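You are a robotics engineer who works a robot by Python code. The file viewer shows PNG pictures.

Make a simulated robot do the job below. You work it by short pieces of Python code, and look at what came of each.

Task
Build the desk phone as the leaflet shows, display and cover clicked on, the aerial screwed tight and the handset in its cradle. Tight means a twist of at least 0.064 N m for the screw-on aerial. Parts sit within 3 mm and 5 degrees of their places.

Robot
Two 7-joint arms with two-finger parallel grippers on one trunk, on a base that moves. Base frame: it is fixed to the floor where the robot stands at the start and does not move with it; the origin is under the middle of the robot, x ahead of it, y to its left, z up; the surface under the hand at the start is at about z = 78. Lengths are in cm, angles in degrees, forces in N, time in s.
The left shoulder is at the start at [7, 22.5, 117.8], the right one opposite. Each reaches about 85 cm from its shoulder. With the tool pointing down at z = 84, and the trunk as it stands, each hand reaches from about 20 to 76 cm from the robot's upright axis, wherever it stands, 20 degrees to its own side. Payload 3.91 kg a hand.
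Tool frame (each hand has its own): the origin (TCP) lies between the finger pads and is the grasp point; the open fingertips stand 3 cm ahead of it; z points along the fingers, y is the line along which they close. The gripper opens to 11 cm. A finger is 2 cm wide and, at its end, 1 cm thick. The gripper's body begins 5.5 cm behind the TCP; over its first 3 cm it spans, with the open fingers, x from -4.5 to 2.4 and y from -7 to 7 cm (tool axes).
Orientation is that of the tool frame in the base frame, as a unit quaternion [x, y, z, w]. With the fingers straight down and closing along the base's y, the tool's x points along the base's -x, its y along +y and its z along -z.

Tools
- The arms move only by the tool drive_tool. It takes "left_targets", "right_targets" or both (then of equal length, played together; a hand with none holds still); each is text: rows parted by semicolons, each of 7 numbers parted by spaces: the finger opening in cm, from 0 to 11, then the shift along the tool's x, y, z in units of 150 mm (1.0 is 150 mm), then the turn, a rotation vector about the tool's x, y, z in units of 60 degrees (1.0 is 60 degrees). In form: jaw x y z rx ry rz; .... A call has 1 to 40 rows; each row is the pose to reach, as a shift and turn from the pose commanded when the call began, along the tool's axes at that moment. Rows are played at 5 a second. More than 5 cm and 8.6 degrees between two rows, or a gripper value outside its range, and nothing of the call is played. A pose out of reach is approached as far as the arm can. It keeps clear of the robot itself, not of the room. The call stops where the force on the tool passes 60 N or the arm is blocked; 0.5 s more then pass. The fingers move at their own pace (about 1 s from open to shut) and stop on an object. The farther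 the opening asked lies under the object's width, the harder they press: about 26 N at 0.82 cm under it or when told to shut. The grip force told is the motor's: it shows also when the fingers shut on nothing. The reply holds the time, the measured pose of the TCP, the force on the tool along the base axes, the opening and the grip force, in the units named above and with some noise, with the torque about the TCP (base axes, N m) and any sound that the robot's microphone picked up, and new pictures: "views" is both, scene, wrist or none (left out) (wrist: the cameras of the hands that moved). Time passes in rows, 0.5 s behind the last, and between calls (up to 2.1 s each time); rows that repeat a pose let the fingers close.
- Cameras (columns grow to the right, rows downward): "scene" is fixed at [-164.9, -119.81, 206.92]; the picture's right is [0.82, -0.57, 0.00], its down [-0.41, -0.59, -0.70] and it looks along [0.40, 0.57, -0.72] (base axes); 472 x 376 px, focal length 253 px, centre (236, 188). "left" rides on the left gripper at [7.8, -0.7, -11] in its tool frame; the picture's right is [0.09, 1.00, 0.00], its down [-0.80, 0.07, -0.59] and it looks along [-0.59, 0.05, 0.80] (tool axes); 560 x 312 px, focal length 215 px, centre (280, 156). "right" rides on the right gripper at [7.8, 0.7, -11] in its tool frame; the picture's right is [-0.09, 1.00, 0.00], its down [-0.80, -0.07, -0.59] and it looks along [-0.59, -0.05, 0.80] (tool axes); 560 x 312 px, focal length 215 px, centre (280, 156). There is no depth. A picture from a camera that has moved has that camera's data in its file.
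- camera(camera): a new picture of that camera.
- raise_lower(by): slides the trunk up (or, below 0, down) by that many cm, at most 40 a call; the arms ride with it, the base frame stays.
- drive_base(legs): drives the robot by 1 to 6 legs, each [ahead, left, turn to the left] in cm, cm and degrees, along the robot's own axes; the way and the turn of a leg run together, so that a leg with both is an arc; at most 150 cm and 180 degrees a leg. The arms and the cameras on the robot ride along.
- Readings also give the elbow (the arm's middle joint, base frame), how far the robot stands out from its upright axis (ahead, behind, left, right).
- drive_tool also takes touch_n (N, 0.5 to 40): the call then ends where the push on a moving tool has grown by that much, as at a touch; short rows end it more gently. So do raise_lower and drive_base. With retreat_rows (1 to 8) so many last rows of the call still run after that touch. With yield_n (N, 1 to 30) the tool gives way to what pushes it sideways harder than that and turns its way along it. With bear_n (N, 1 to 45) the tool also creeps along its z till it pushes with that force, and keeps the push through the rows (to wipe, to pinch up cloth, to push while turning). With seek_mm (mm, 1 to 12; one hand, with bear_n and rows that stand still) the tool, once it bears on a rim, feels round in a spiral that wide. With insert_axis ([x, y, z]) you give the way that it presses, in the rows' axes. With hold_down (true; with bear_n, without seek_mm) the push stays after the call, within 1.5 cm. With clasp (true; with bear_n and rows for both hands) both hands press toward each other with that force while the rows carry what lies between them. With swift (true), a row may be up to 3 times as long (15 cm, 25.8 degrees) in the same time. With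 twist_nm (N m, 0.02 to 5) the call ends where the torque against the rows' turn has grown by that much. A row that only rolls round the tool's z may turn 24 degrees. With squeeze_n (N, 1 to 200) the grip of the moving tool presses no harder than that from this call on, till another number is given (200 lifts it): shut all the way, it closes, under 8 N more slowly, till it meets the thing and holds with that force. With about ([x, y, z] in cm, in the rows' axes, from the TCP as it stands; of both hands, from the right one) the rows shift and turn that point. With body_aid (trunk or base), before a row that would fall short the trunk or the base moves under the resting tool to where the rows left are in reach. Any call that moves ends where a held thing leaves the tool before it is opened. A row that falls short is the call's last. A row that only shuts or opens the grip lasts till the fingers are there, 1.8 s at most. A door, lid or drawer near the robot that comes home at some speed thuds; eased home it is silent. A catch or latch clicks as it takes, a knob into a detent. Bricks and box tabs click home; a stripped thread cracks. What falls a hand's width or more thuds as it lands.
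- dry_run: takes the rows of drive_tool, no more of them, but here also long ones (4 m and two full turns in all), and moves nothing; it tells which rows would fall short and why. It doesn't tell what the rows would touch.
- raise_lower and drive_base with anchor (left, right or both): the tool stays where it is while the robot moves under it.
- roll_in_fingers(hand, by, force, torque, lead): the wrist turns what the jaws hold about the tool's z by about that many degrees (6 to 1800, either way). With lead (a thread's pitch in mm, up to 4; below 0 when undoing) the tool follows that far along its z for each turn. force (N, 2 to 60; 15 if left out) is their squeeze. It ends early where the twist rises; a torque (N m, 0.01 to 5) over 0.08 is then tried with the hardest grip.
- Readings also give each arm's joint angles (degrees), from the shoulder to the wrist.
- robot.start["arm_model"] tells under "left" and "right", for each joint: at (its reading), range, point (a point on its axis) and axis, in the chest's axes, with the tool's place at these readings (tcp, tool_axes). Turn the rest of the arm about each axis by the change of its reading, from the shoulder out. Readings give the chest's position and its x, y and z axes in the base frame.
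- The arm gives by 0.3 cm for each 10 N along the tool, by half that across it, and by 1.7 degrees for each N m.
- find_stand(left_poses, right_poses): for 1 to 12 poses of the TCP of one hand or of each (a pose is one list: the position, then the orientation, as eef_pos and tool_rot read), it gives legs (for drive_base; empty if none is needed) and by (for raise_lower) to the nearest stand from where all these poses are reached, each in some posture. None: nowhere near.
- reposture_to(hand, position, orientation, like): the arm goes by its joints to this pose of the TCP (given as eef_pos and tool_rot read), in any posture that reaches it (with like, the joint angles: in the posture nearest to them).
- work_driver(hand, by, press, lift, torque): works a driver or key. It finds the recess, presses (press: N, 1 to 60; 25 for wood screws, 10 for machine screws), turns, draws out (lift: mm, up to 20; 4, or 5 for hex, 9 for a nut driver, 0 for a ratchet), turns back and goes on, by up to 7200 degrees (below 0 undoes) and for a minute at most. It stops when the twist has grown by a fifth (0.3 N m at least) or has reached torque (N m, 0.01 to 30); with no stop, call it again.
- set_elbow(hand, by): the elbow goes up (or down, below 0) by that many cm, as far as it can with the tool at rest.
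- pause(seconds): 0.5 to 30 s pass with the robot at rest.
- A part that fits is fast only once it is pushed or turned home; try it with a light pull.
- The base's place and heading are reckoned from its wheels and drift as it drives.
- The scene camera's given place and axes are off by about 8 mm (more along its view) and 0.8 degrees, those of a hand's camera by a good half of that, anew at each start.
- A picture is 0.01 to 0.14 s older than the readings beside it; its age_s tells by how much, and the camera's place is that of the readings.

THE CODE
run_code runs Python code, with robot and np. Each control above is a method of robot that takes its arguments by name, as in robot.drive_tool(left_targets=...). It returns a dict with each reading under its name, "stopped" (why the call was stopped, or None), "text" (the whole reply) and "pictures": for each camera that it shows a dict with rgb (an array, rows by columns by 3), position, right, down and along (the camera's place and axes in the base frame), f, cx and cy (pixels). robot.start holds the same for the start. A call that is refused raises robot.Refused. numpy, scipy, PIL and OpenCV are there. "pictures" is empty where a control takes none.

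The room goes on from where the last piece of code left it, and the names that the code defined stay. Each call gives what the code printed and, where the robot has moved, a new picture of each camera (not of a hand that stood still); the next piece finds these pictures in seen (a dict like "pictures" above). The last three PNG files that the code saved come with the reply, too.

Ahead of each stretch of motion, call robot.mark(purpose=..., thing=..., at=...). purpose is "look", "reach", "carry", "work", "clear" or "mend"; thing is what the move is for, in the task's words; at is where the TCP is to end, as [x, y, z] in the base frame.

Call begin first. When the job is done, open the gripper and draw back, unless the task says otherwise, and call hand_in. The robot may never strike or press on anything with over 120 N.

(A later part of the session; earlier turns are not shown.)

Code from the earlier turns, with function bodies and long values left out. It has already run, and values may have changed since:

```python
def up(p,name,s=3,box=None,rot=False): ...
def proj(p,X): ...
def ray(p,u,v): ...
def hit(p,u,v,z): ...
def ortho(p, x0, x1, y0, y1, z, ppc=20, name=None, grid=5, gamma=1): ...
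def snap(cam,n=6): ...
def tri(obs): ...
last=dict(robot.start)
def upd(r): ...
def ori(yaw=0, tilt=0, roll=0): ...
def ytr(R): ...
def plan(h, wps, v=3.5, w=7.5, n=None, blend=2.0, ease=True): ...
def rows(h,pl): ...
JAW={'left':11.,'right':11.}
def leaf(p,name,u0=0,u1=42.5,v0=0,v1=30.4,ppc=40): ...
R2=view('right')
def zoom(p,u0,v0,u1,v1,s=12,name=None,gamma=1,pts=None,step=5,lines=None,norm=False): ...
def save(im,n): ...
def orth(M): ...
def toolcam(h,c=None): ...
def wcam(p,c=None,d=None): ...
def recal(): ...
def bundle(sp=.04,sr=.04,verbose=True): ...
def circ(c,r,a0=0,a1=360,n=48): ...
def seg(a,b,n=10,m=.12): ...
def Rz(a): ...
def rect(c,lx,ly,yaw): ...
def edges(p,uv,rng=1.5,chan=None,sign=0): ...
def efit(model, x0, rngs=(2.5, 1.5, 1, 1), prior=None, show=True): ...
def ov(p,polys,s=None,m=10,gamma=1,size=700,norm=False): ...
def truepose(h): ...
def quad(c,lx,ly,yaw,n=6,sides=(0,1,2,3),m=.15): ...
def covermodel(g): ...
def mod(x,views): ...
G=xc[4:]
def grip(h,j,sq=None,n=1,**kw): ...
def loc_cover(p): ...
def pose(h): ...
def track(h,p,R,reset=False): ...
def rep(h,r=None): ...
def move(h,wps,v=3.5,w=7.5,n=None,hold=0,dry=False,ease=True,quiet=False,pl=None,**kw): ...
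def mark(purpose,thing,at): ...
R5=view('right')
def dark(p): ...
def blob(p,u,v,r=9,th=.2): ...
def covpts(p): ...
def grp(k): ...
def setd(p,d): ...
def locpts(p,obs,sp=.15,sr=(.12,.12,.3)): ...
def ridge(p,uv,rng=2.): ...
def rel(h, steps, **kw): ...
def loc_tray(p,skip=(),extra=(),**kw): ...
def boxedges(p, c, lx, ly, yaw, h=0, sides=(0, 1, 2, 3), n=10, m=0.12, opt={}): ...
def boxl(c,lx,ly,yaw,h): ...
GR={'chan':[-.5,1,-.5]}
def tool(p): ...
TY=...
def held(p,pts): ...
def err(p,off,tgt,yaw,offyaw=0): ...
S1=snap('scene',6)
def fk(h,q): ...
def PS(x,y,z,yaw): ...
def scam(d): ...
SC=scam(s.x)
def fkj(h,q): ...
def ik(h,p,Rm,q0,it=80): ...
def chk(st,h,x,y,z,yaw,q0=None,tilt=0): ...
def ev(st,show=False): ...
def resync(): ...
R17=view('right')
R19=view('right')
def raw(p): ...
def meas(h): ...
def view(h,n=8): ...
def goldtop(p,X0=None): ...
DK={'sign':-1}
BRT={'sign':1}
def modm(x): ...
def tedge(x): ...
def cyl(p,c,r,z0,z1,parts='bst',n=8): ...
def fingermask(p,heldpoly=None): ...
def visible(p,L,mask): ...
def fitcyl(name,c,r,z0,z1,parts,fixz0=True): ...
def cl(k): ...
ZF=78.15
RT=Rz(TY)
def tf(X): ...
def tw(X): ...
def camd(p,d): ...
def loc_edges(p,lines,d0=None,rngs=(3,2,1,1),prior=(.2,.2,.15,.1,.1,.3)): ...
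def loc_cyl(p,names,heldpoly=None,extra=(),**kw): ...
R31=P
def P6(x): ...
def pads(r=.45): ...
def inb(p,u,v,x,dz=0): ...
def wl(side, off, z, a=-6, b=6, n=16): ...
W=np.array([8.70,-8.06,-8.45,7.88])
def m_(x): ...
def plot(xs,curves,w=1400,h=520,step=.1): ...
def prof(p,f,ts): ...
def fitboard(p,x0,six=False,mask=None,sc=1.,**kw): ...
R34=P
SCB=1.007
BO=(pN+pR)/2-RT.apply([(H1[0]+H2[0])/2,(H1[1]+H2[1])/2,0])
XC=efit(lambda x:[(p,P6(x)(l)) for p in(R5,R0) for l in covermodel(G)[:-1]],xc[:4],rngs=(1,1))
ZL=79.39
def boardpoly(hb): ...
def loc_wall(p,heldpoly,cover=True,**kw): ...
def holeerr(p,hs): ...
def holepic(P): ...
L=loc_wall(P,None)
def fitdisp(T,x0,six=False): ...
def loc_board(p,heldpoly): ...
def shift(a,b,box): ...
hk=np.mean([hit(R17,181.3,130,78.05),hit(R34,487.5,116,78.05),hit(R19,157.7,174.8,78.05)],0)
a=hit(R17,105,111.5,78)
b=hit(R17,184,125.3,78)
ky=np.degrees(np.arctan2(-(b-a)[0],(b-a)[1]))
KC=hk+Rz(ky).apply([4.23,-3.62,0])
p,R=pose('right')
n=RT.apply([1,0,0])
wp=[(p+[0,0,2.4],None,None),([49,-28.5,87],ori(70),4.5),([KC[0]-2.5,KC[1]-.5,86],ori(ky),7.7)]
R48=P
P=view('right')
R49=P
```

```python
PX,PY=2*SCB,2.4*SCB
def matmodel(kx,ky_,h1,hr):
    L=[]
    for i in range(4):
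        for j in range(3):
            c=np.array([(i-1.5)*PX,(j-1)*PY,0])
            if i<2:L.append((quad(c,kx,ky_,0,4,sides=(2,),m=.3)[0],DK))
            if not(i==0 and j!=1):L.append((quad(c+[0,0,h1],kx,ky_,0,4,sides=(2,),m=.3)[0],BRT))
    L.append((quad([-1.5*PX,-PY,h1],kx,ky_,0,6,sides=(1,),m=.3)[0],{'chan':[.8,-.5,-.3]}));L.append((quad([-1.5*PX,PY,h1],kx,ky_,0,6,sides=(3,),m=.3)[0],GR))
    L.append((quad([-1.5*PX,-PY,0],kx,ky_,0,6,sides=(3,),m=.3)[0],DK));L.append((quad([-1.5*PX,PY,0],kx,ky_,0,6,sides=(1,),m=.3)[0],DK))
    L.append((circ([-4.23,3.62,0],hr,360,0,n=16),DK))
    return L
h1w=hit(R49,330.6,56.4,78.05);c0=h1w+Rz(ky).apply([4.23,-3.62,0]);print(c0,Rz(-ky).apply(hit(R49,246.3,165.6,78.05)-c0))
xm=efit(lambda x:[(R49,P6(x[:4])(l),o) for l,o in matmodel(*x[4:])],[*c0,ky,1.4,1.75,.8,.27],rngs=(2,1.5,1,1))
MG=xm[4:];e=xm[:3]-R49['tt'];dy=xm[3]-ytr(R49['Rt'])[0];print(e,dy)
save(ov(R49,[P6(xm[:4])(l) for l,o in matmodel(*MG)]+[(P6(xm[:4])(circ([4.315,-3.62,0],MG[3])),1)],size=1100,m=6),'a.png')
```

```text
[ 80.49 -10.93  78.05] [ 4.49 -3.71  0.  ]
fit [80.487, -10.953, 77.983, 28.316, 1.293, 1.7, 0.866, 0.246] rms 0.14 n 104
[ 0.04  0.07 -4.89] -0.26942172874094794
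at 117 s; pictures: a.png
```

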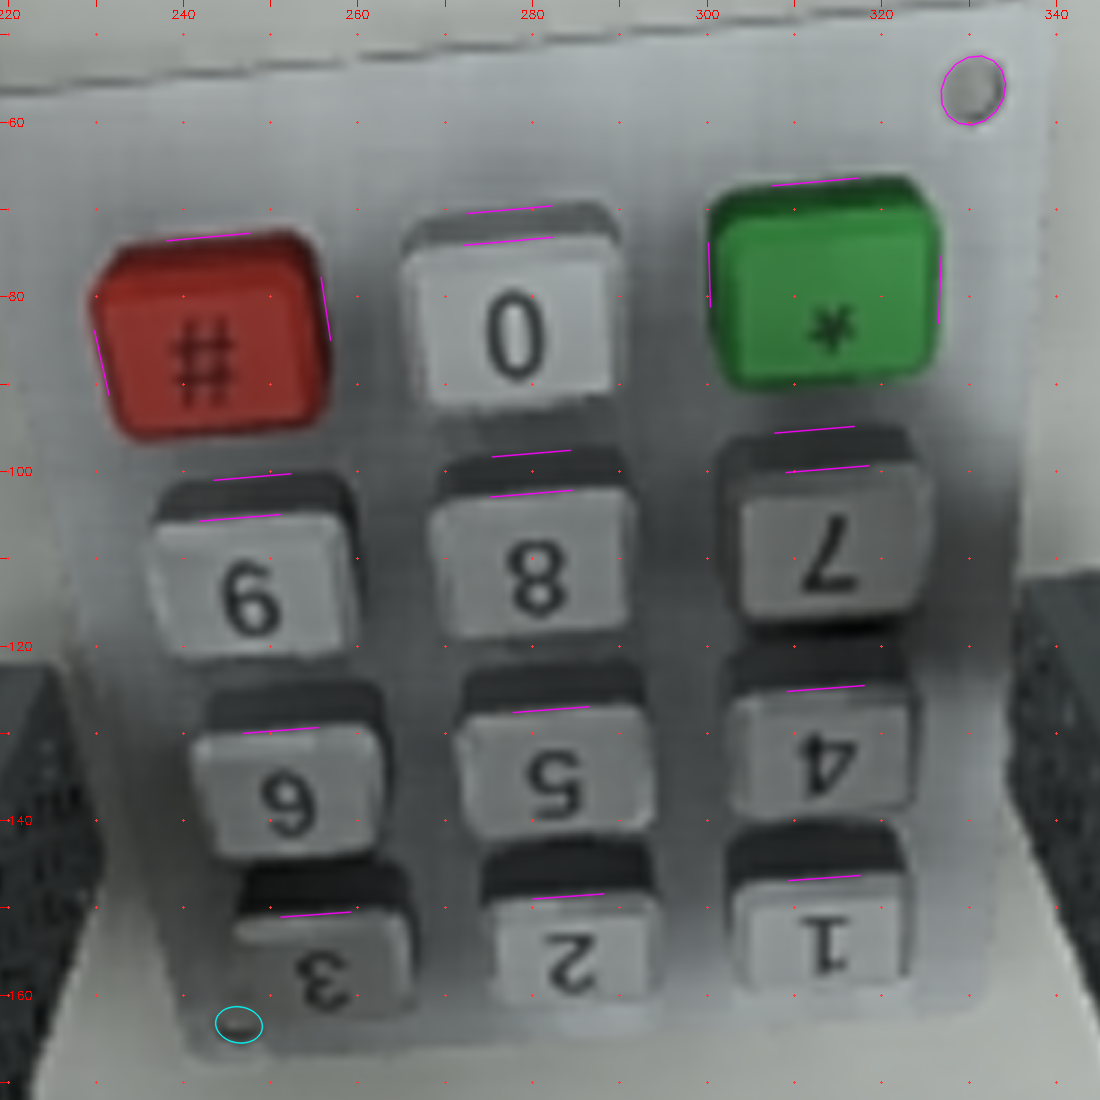

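```python
r=rel('right',[(.04,.06,-1.54,-.25)],v=.45,touch_n=4)
grip('right',0,15)
def fitmat(T,x0,six=False):
    return efit(lambda x:[(T,P6(x)(l),o) for l,o in matmodel(*MG)],list(x0)+[0,0]*(six and len(x0)==4),rngs=(2.5,1.5,1,1))
P=view('right');R50=P;hm=fitmat(tool(P),[0,0,-3.35,0])
mark('carry','key mat',[BO[0],BO[1],82.8])
p,R=pose('right');tg=BO-RT.apply([hm[0],hm[1],0])+[.06,.08,0]
wp=[(p+[-.2,0,2],None,None),([76,-12,86.5],ori(26),None),([tg[0]+2.5,tg[1]+1,86.8],ori(TY),None),([tg[0],tg[1],85.8],ori(TY-hm[3]-.2),None),([tg[0],tg[1],84.6],None,None)]
if 6.2<last['right_opening']<6.8:
    r=move('right',wp,v=2.8)
    P=view('right');R51=P;hm2=fitmat(tool(P),hm,True)
    zoom(P,150,0,480,200,5,'a.png',gamma=.7)
```

```text
right t 118.2 pos [ 80.5  -10.95  81.28] ytr [28.64  0.06 -0.05] F [-0.1, 0.6, -0.2] T [0.01, -0.04, 0.01] open 7.65 grip 0.1 stop None
right t 119.3 pos [ 80.5  -10.9   81.38] ytr [28.22  0.   -0.2 ] F [1.1, 0.4, 2.0] T [0.02, 0.09, -0.03] open 6.45 grip 9.2 stop None
   >> left_mean force: [-0.15, -0.18, 0.14] | right_mean force: [0.29, 0.23, -0.04]
view right 50 tt [ 80.5  -10.9   81.38] ytr [28.21  0.06 -0.18] cmd [ 80.49 -10.97  81.28] [28.44  0.02 -0.01] joints [51.3, 65.0, -59.7, 42.5, -74.5, -6.3, 77.7]
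fit [-0.037, -0.008, -3.285, 0.199] rms 0.13 n 104
right t 123.6 pos [ 38.73 -28.61  84.49] ytr [-16.67  -0.09  -0.11] F [0.1, -0.1, 0.5] T [-0.04, -0.04, 0.01] open 6.46 grip 15.2 stop None
view right 51 tt [ 38.73 -28.61  84.49] ytr [-16.68  -0.07  -0.1 ] cmd [ 38.85 -28.56  84.58] [-16.44  -0.01  -0.02] joints [36.5, 133.6, -121.0, 130.1, -12.1, -5.5, 130.1]
fit [-0.037, -0.027, -3.278, -0.157, 0.057, -0.75] rms 0.16 n 95
at 124 s; pictures: scene, right, a.png
```

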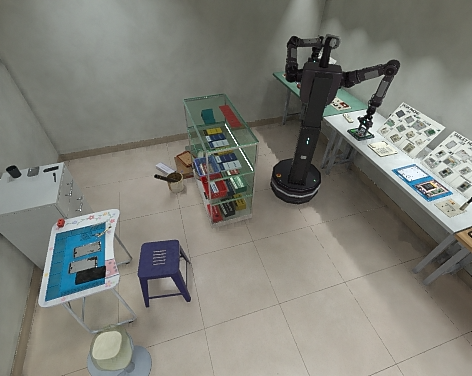

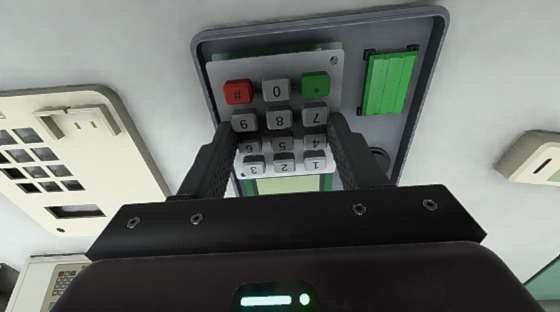

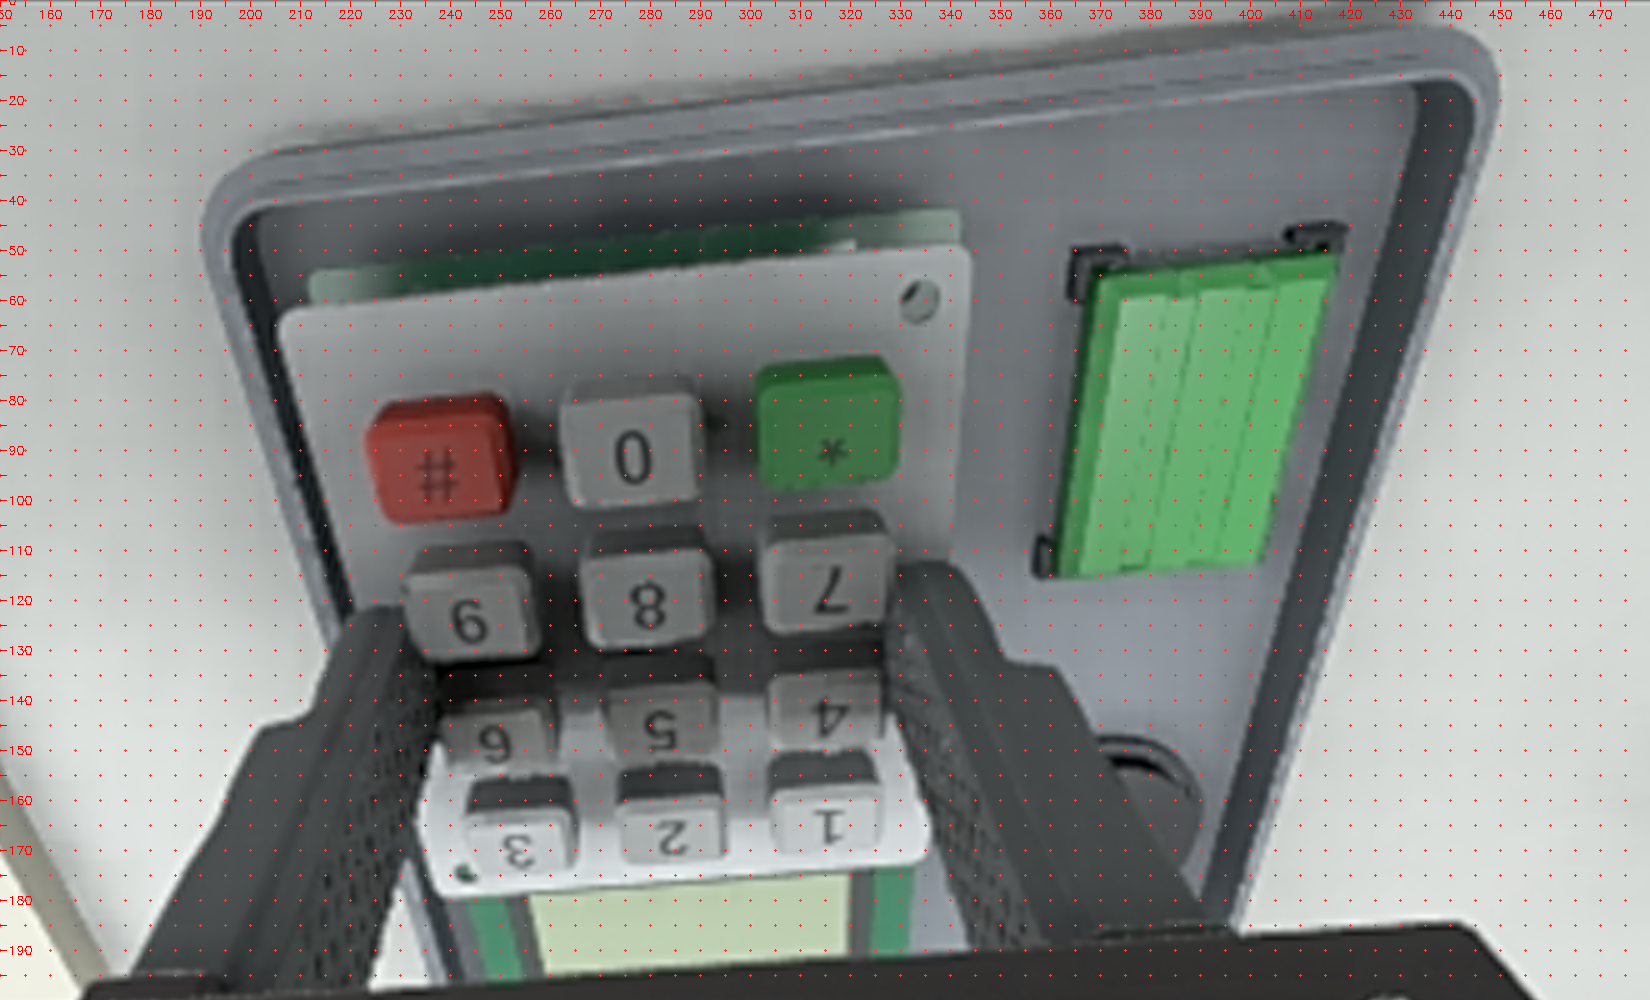

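```python
def loc_wall(p,heldpoly,cover=True,extra=(),**kw):
    m=fingermask(p,heldpoly);L=[];d=tf(p['position']);lat=[d[0]-W[0],W[1]-d[1],W[2]-d[0],d[1]-W[3]]
    for s in range(4):
        for a in np.arange(-7,7,2.):
            if s==1 and a>3: continue
            ls=[]
            if lat[s]<-3: ls+=[(wl(s,0,ZL,a,a+1.7,6),DK)]+[(wl(s,0,ZF,a,a+1.7,6),BRT)]*(s==3)
            elif lat[s]>.6: ls+=[(wl(s,.475,78.0,a,a+1.7,6),DK)]
            L+=[l for l in ls if visible(p,l[0],m)]
    if cover: L+=[(P6(XC)(l),{}) for l in covermodel(G)[:-1] if visible(p,P6(XC)(l),m)]
    loc_edges(p,L+list(extra),**kw);return [l[0] for l in L]
T=tool(R51);hm=fitmat(T,hm)
hh=efit(lambda x:[(T,circ([x[0],x[1],hm[2]],.245,360,0,n=16),DK)],P6(hm)([4.315,-3.62,0])[:2],rngs=(1,1))
MS=P6(hm)([[-4.23,3.62,0],[4.315,-3.62,0]]);print(MS)
mpoly=P6(hm)(rect([0,0,0],9.9,8.7,0))
loc_wall(R51,mpoly);holeerr(R51,MS)
loc_wall(R51,mpoly,False);sh,dy,z=holeerr(R51,MS)
r=rel('right',[(sh[0]*.6,sh[1]*.7,80.22-z,dy)],v=.4)
P=view('right');R52=P;loc_wall(P,mpoly,False);sh,dy,z=holeerr(P,MS)
HS=MS;holepic(P)
```

```text
fit [-0.033, -0.012, -3.283, 0.143] rms 0.17 n 95
fit [4.323, -3.603] rms 0.25 n 12
[[-4.27  3.6  -3.28]
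 [ 4.29 -3.62 -3.28]]
fit [0.041, -0.161, -0.02, 0.099, -0.18, 0.102] rms 0.25 n 286
  tt [ 38.8  -28.76  84.52] [-16.58   0.07   0.05]
hole errs [[-0.021, 0.113], [0.028, 0.16]] z [81.24 81.24] shift [0.   0.14] dyaw 0.35
fit [-0.166, -0.15, -0.07, 0.097, -1.499, -0.623] rms 0.89 n 90
  tt [ 38.59 -28.75  84.47] [-17.31   1.33   0.43]
hole errs [[0.049, 0.064], [0.22, 0.189]] z [81.12 81.26] shift [0.13 0.12] dyaw 1.08
right t 125.2 pos [ 38.93 -28.46  83.57] ytr [-15.7   -0.07   0.36] F [0.0, 0.3, 0.4] T [0.02, 0.0, -0.02] open 6.46 grip 15.3 stop None
view right 52 tt [ 38.93 -28.46  83.57] ytr [-15.67  -0.09   0.37] cmd [ 38.93 -28.47  83.61] [-15.42  -0.02   0.04] joints [37.4, 131.5, -122.1, 128.9, -11.2, -6.0, 129.5]
fit [-0.19, -0.103, 0.054, 0.01, -1.275, -0.528] rms 0.82 n 103
  tt [ 38.75 -28.55  83.64] [-16.2    1.13   0.73]
hole errs [[-0.011, -0.102], [-0.024, -0.096]] z [80.32 80.39] shift [-0.02 -0.1 ] dyaw -0.04
at 125 s; pictures: scene, right, a.png
```

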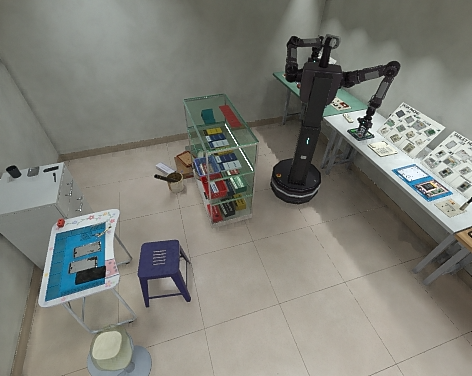

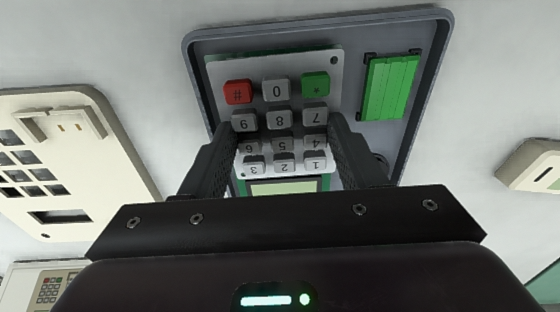

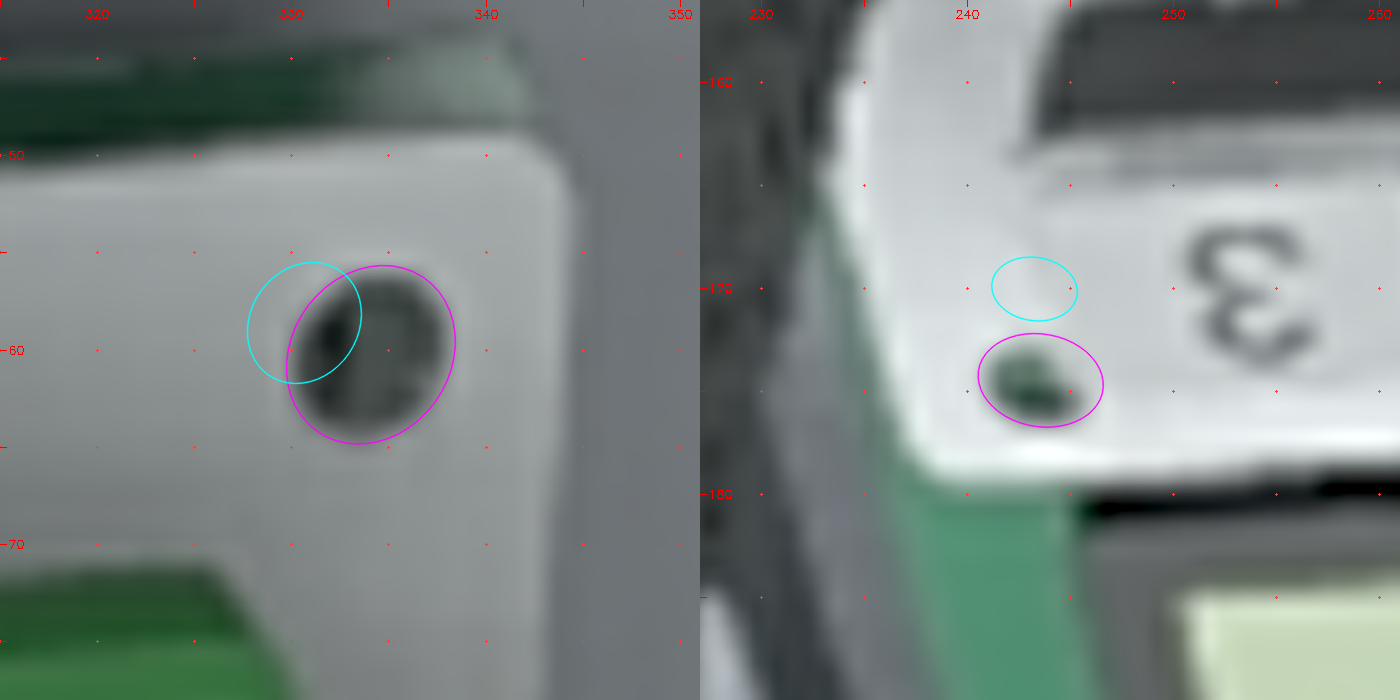

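```python
def loc_wall(p,heldpoly,cover=True,extra=(),sides=(1,2,3),**kw):
    setd(p,np.r_[(p['tcp']-p['tc'])/2+[-.05,-.08,0],0,0,.2])
    m=fingermask(p,heldpoly);L=[];d=tf(p['position']);lat=[d[0]-W[0],W[1]-d[1],W[2]-d[0],d[1]-W[3]]
    for s in sides:
        for a in np.arange(-7,6,2.):
            if s==1 and a>3: continue
            ls=[]
            if lat[s]<-3: ls+=[(wl(s,0,ZL,a,a+1.7,6),DK)]+[(wl(s,0,ZF,a,a+1.7,6),BRT)]*(s==3 and a<2)
            elif lat[s]>.6: ls+=[(wl(s,.475,78.0,a,a+1.7,6),DK)]
            L+=[l for l in ls if visible(p,l[0],m)]
    if cover: L+=[(P6(XC)(l),{}) for l in covermodel(G)[:-1] if visible(p,P6(XC)(l),m)]
    loc_edges(p,L+list(extra),**kw);return [l[0] for l in L]
loc_wall(P,mpoly);s1=holeerr(P,MS)
L=loc_wall(P,mpoly,False);s2=holeerr(P,MS)
holepic(P);zoom(P,150,0,480,200,5,'b.png',gamma=.7,lines=[proj(P,l) for l in L])
```

```text
Traceback (most recent call last):
  File "code79", line 14, in <module>
    loc_wall(P,mpoly);s1=holeerr(P,MS)
    ~~~~~~~~^^^^^^^^^
  File "code79", line 9, in loc_wall
    if lat[s]<-3: ls+=[(wl(s,0,ZL,a,a+1.7,6),DK)]+[(wl(s,0,ZF,a,a+1.7,6),BRT)]*(s==3 and a<2)
                                                  ~~~~~~~~~~~~~~~~~~~~~~~~~~~~^^~~~~~~~~~~~~~
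TypeError: can't multiply sequence by non-int of type 'numpy.bool'
at 125 s; pictures: none, as the robot has not moved
```

```python
def loc_wall(p,heldpoly,cover=True,extra=(),sides=(1,2,3),**kw):
    setd(p,np.r_[(p['tcp']-p['tc'])/2+[-.05,-.08,0],0,0,.2])
    m=fingermask(p,heldpoly);L=[];d=tf(p['position']);lat=[d[0]-W[0],W[1]-d[1],W[2]-d[0],d[1]-W[3]]
    for s in sides:
        for a in range(-7,6,2):
            if s==1 and a>3: continue
            ls=[]
            if lat[s]<-3: ls+=[(wl(s,0,ZL,a,a+1.7,6),DK)]+[(wl(s,0,ZF,a,a+1.7,6),BRT)]*int(s==3 and a<2)
            elif lat[s]>.6: ls+=[(wl(s,.475,78.0,a,a+1.7,6),DK)]
            L+=[l for l in ls if visible(p,l[0],m)]
    if cover: L+=[(P6(XC)(l),{}) for l in covermodel(G)[:-1] if visible(p,P6(XC)(l),m)]
    loc_edges(p,L+list(extra),**kw);return [l[0] for l in L]
loc_wall(P,mpoly);s1=holeerr(P,MS)
L=loc_wall(P,mpoly,False);s2=holeerr(P,MS)
holepic(P);zoom(P,150,0,480,200,5,'b.png',gamma=.7,lines=[proj(P,l) for l in L])
```

```text
fit [0.018, -0.089, 0.028, 0.047, -0.172, 0.086] rms 0.24 n 253
  tt [ 38.96 -28.53  83.61] [-15.58   0.06   0.46]
hole errs [[-0.106, -0.085], [-0.219, -0.147]] z [80.35 80.3 ] shift [-0.16 -0.12] dyaw -0.65
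fit [-0.187, -0.104, 0.054, 0.012, -1.263, -0.519] rms 0.82 n 104
  tt [ 38.75 -28.55  83.64] [-16.19   1.12   0.73]
hole errs [[-0.013, -0.1], [-0.027, -0.096]] z [80.32 80.39] shift [-0.02 -0.1 ] dyaw -0.05
at 125 s; pictures: a.png, b.png
```

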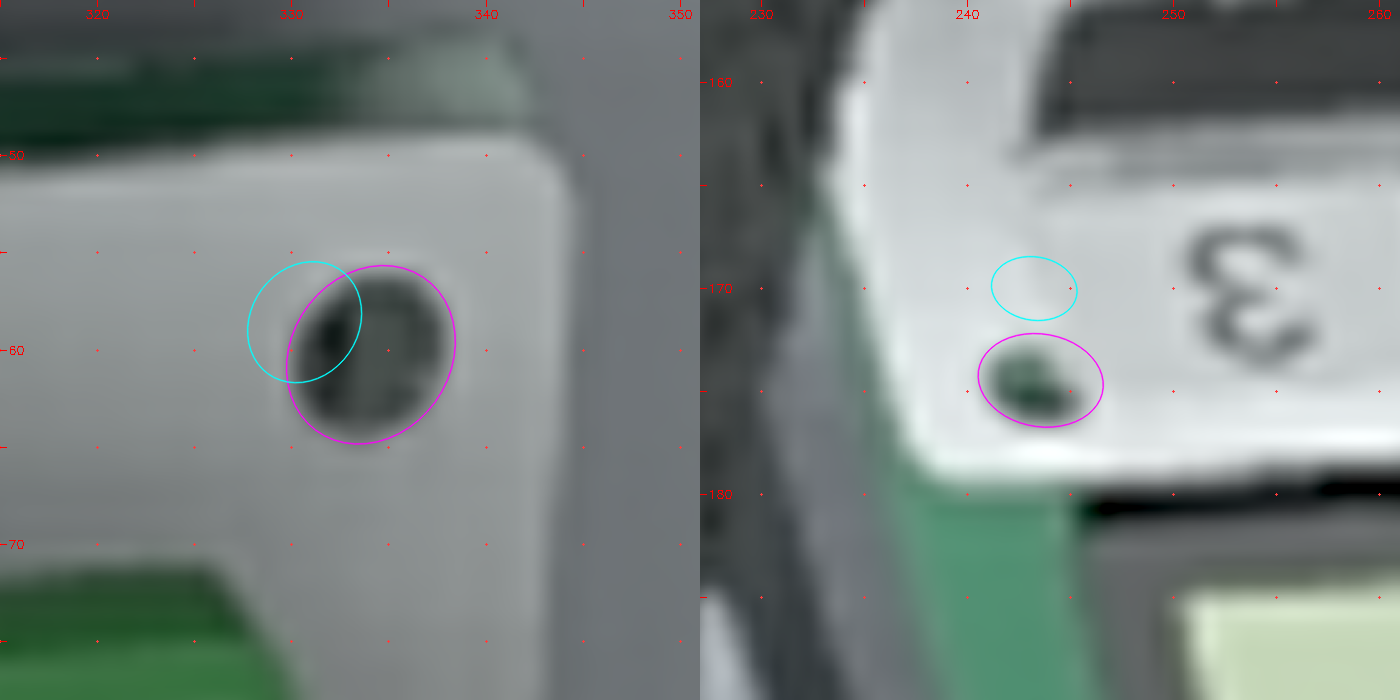

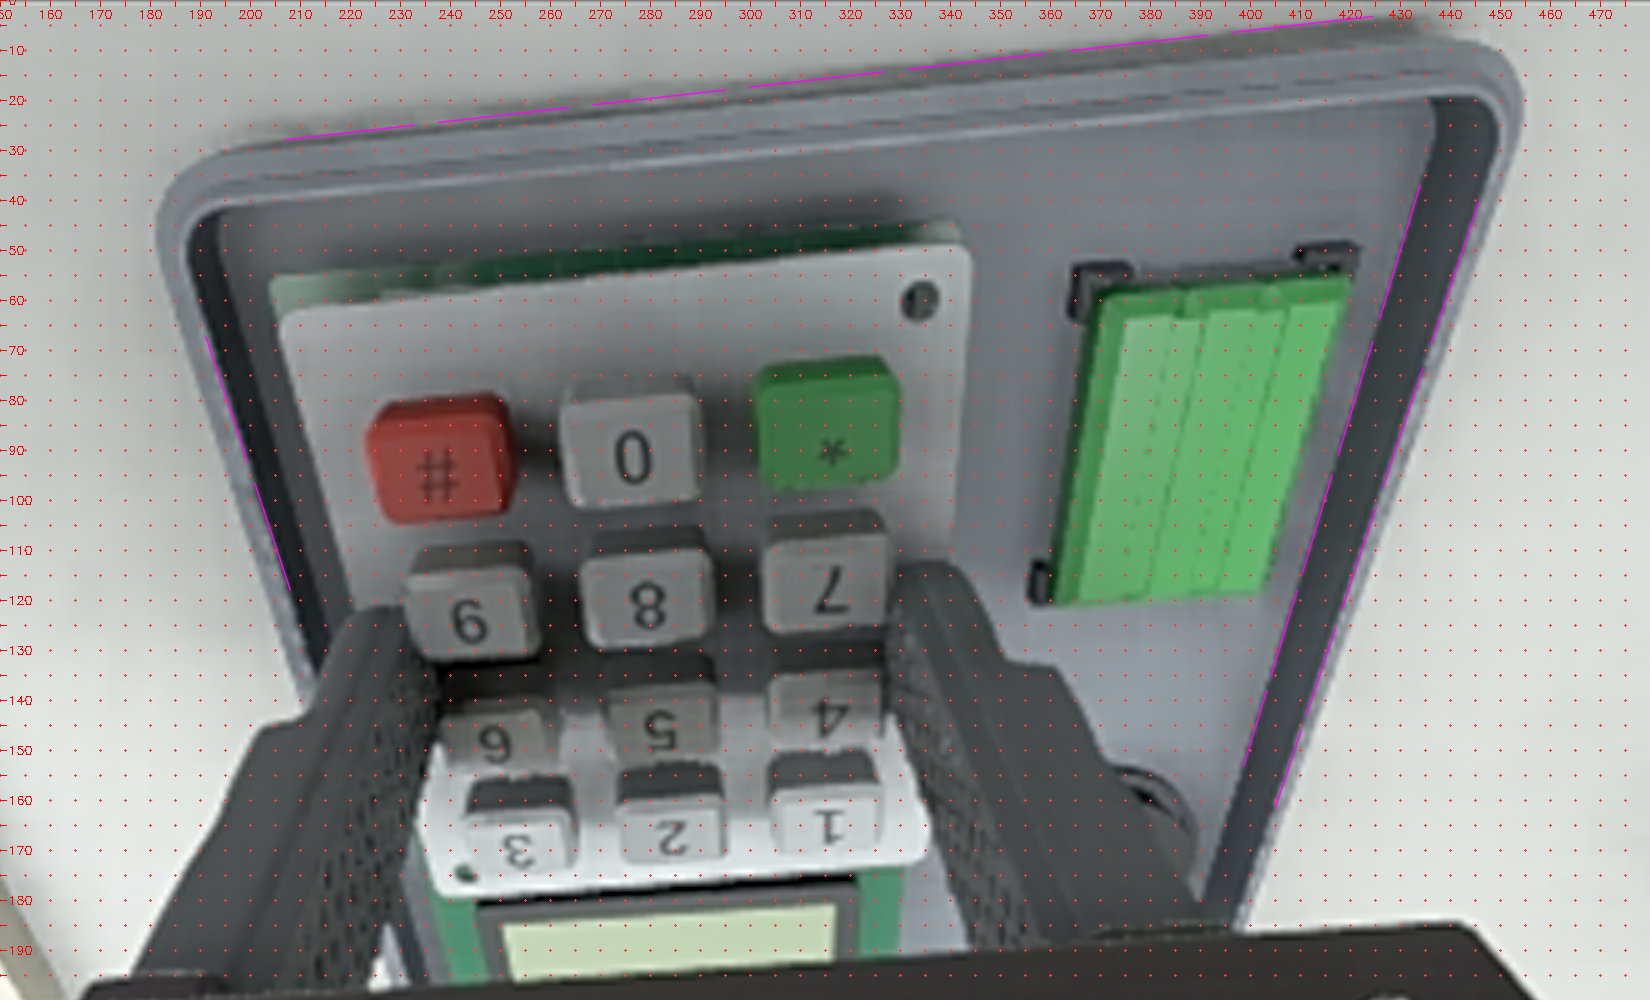

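```python
def loc_wall(p,heldpoly,cover=True,extra=(),sides=(1,2,3),d0=None,**kw):
    setd(p,np.r_[(p['tcp']-p['tc'])/2+[-.03,-.08,0],0,0,.2] if d0 is None else d0)
    m=fingermask(p,heldpoly);L=[];d=tf(p['position']);lat=[d[0]-W[0],W[1]-d[1],W[2]-d[0],d[1]-W[3]]
    for s in sides:
        for a in range(-7,6,2):
            if s==1 and a>3: continue
            ls=[]
            if lat[s]<-3: ls+=[(wl(s,0,ZL,a,a+1.7,6),DK)]+[(wl(s,0,ZF,a,a+1.7,6),BRT)]*int(s==3 and a<2)
            elif lat[s]>.6: ls+=[(wl(s,-.04,ZL,a,a+1.7,6),DK)]
            L+=[l for l in ls if visible(p,l[0],m)]
    if cover: L+=[(P6(XC)(l),{}) for l in covermodel(G)[:-1] if visible(p,P6(XC)(l),m)]
    loc_edges(p,L+list(extra),**kw);return [l[0] for l in L]
loc_wall(P,mpoly);s1=holeerr(P,MS)
L=loc_wall(P,mpoly,False,d0=np.r_[P['d'][:3],0,0,P['d'][5]],rngs=(1.5,1,1));s2=holeerr(P,MS)
holepic(P)
```

```text
fit [-0.137, -0.015, 0.021, -0.036, -0.084, 0.428] rms 0.18 n 259
  tt [ 38.8  -28.46  83.6 ] [-15.24   0.     0.36]
hole errs [[0.081, -0.135], [-0.086, -0.234]] z [80.34 80.3 ] shift [-0.   -0.18] dyaw -0.99
fit [-0.137, -0.023, 0.023, 0.016, -0.013, 0.399] rms 0.12 n 120
  tt [ 38.8  -28.47  83.61] [-15.27  -0.08   0.39]
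hole errs [[0.083, -0.132], [-0.08, -0.228]] z [80.35 80.29] shift [ 0.   -0.18] dyaw -0.97
at 125 s; pictures: a.png
```

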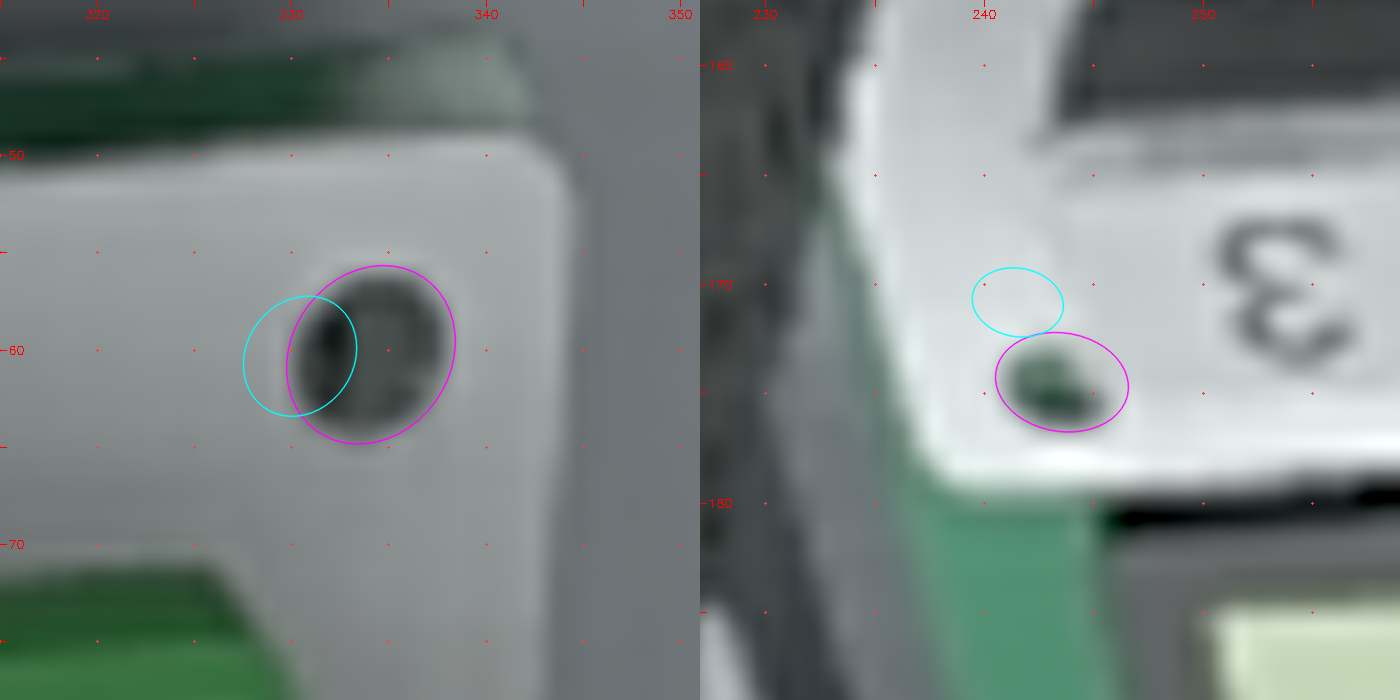

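```python
r=rel('right',[(0,-.17,-.18,-.95)],n=2,ease=False)
P=view('right');loc_wall(P,mpoly);sh,dy,z=holeerr(P,MS)
if np.linalg.norm(sh)<.1 and abs(dy)<.6:
    r=rel('right',[(*(sh*.8),-.08,dy*.8),(*(sh*.8),79.2-z,dy*.8)],v=.15,touch_n=4)
    P=view('right');hm2=fitmat(tool(P),hm,True);loc_wall(P,mpoly);sh,dy,z=holeerr(P,MS)
holepic(P)
```

```text
right t 125.9 pos [ 38.93 -28.6   83.49] ytr [-16.12  -0.04   0.43] F [-0.3, 0.5, -0.3] T [-0.02, -0.03, -0.03] open 6.46 grip 15.2 stop None
view right 53 tt [ 38.93 -28.6   83.49] ytr [-16.15  -0.     0.41] cmd [ 38.93 -28.63  83.44] [-16.32  -0.03   0.11] joints [37.6, 131.3, -122.5, 128.6, -11.0, -5.9, 129.8]
fit [0.058, -0.155, -0.031, 0.059, -0.034, -0.049] rms 0.3 n 257
  tt [ 38.96 -28.71  83.45] [-16.2    0.01   0.48]
hole errs [[-0.159, 0.055], [-0.171, 0.062]] z [80.2  80.14] shift [-0.17  0.06] dyaw -0.03
at 126 s; pictures: scene, a.png
```

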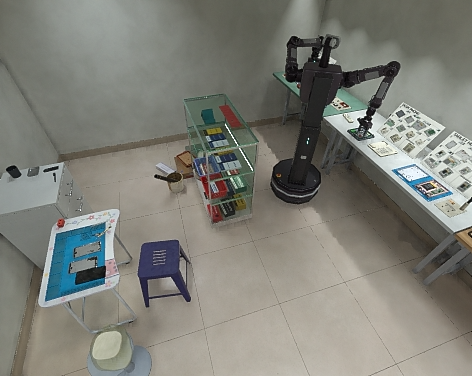

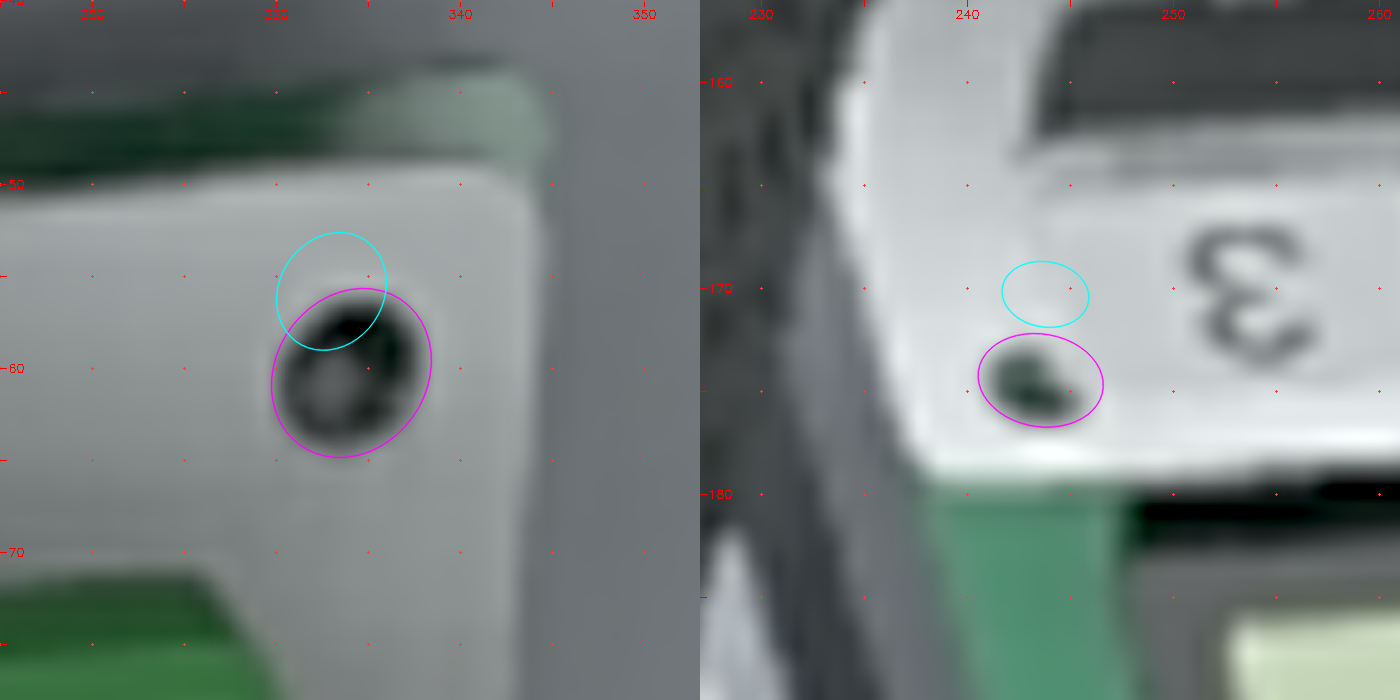

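```python
import io,contextlib
_efit=efit
def loc_multi(p,heldpoly,**kw):
    res=[]
    for dx in(-.2,-.05,.1):
        with contextlib.redirect_stdout(io.StringIO()) as s:
            L=loc_wall(p,heldpoly,d0=np.r_[(p['tcp']-p['tc'])/2+[dx,-.06,0],0,0,.25],rngs=(2,1.5,1,1),**kw)
        t=s.getvalue();res.append((float(t.split('rms ')[1].split()[0]),p['d'].copy(),t))
    res.sort(key=lambda a:a[0]);setd(p,res[0][1]);print([a[0] for a in res],res[0][2]);return L
loc_multi(P,mpoly);sh,dy,z=holeerr(P,MS);holepic(P)
```

```text
[0.18, 0.19, 0.3] fit [-0.155, -0.059, -0.039, -0.052, 0.013, 0.408] rms 0.18 n 264
  tt [ 38.75 -28.61  83.45] [-15.75  -0.     0.36]

hole errs [[0.094, -0.01], [0.008, -0.053]] z [80.18 80.14] shift [ 0.05 -0.03] dyaw -0.49
at 126 s; pictures: a.png
```

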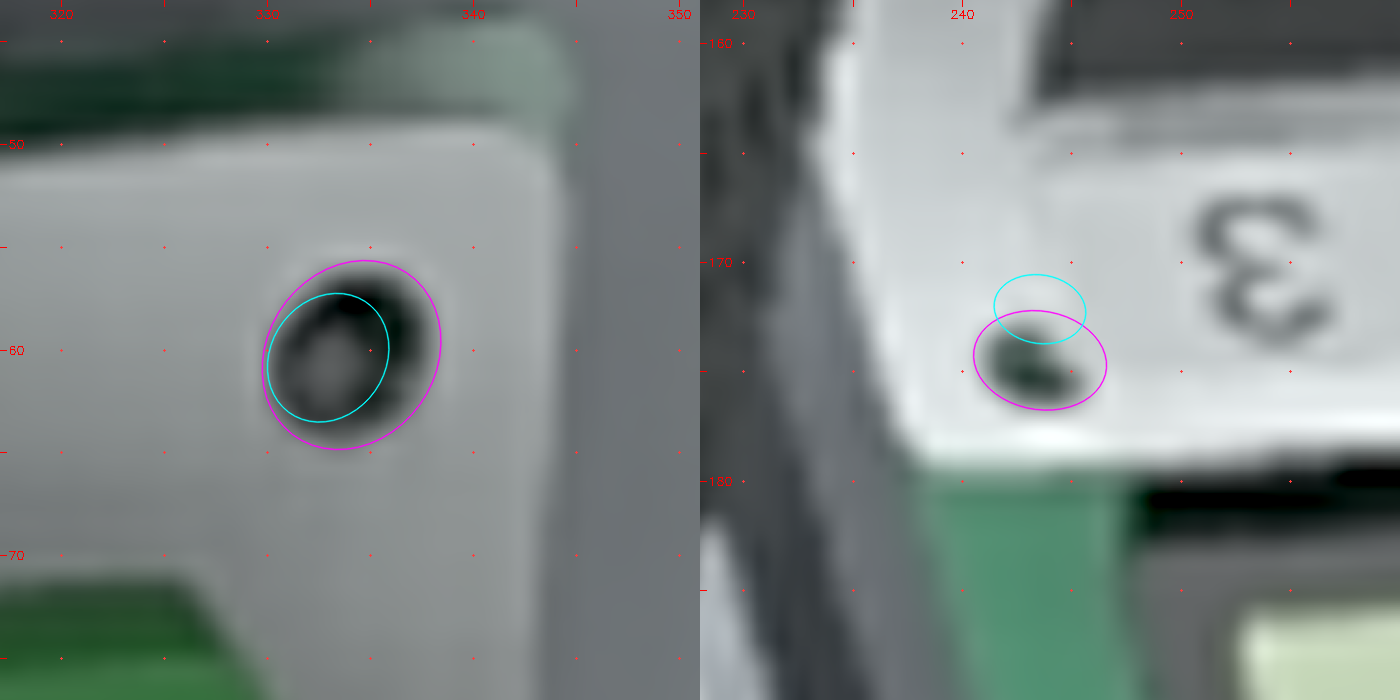

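```python
p,R=pose('right');q=p+[.045,-.025,0];R2_=Rz(-.45)*R;j=JAW['right']
r=move('right',None,pl=[(q-[0,0,z],R2_,j) for z in(.05,.15,.28,.42,.56,.7,.84,.98)],touch_n=4)
P=view('right');hm2=fitmat(tool(P),hm,True);loc_multi(P,mpoly);sh,dy,z=holeerr(P,MS)
holepic(P)
```

```text
right t 127.9 pos [ 38.85 -28.58  82.71] ytr [-16.64  -0.22   0.38] F [-0.1, -0.5, -0.3] T [0.05, 0.04, 0.02] open 6.46 grip 15.3 stop stopped in row 8 (right hand): the force on the tool changed by as much as was asked; the commanded pose now lies on the row's line, as far along as the tool got
   >> stopped in row 8 (right hand): the force on the tool changed by as much as was asked; the commanded pose now lies on the row's line, as far along as the tool got
view right 54 tt [ 38.85 -28.58  82.71] ytr [-16.62  -0.15   0.33] cmd [ 38.85 -28.58  82.71] [-16.71  -0.13   0.24] joints [38.2, 129.9, -123.5, 127.7, -10.4, -6.5, 130.5]
fit [-0.035, -0.032, -3.282, -0.285, 0.054, -0.899] rms 0.2 n 95
[0.25, 0.25, 0.25] fit [-0.05, -0.093, 0.046, 0.071, -0.224, 0.306] rms 0.25 n 249
  tt [ 38.78 -28.66  82.78] [-16.32   0.04   0.46]

hole errs [[0.014, 0.005], [0.021, 0.024]] z [79.52 79.47] shift [0.02 0.01] dyaw 0.08
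at 128 s; pictures: scene, right, a.png
```

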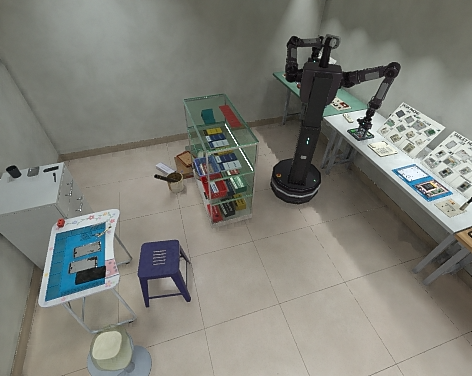

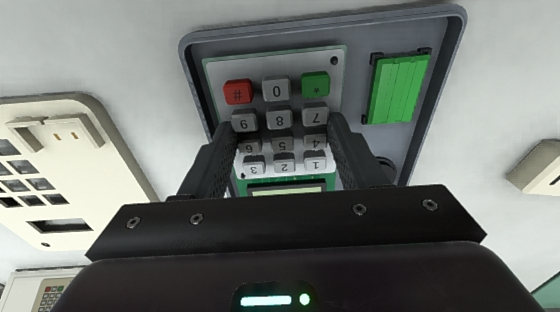

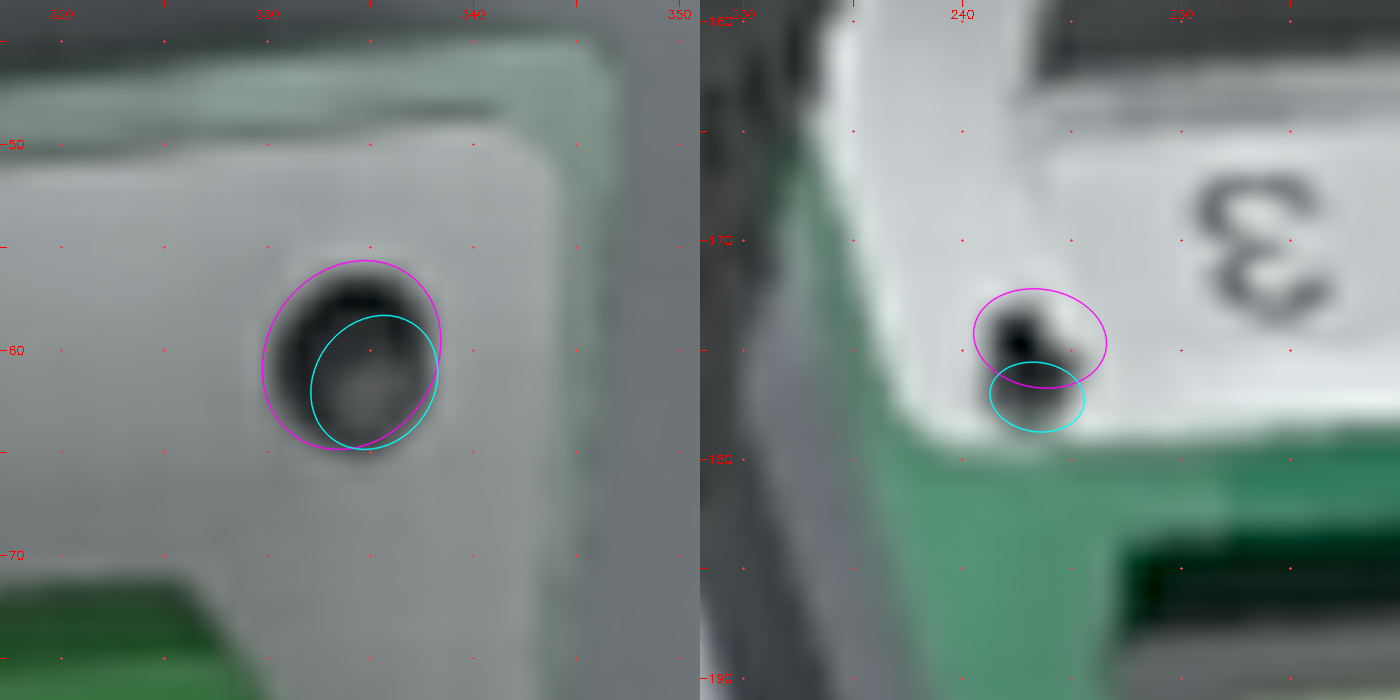

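```python
mark('clear','key mat',[39,-29,85])
grip('right',7.3)
gp=P6(XC)([9.88,1.7,0]);print(gp)
p,R=pose('right')
wp=[(p+[0,0,2.4],ori(-16),None),([39.5,-32,87],ori(-4),7),([gp[0],gp[1]+1,87],ori(XC[3]+86),4.7),([gp[0],gp[1],85.5],ori(XC[3]+90),4.7),([gp[0],gp[1],83.6],None,None)]
move('right',wp+[([gp[0],gp[1],81.8],None,None)],dry=True)
im=np.hstack([ortho(q,38,52,-63,-42,79.17,38,grid=1) for q in(R2,R5)]);save(im,'a.png')
```

```text
right t 128.8 pos [ 38.96 -28.59  82.69] ytr [-16.7    0.19   0.12] F [0.2, -0.7, 0.6] T [0.0, -0.01, -0.02] open 7.33 grip 0.0 stop None
   >> left_mean force: [-0.06, -0.01, -0.24] | right_mean force: [0.21, 0.18, 0.18]
[ 44.6  -54.25  79.17]
15 every row is in reach
at 129 s; pictures: scene, right, a.png
```

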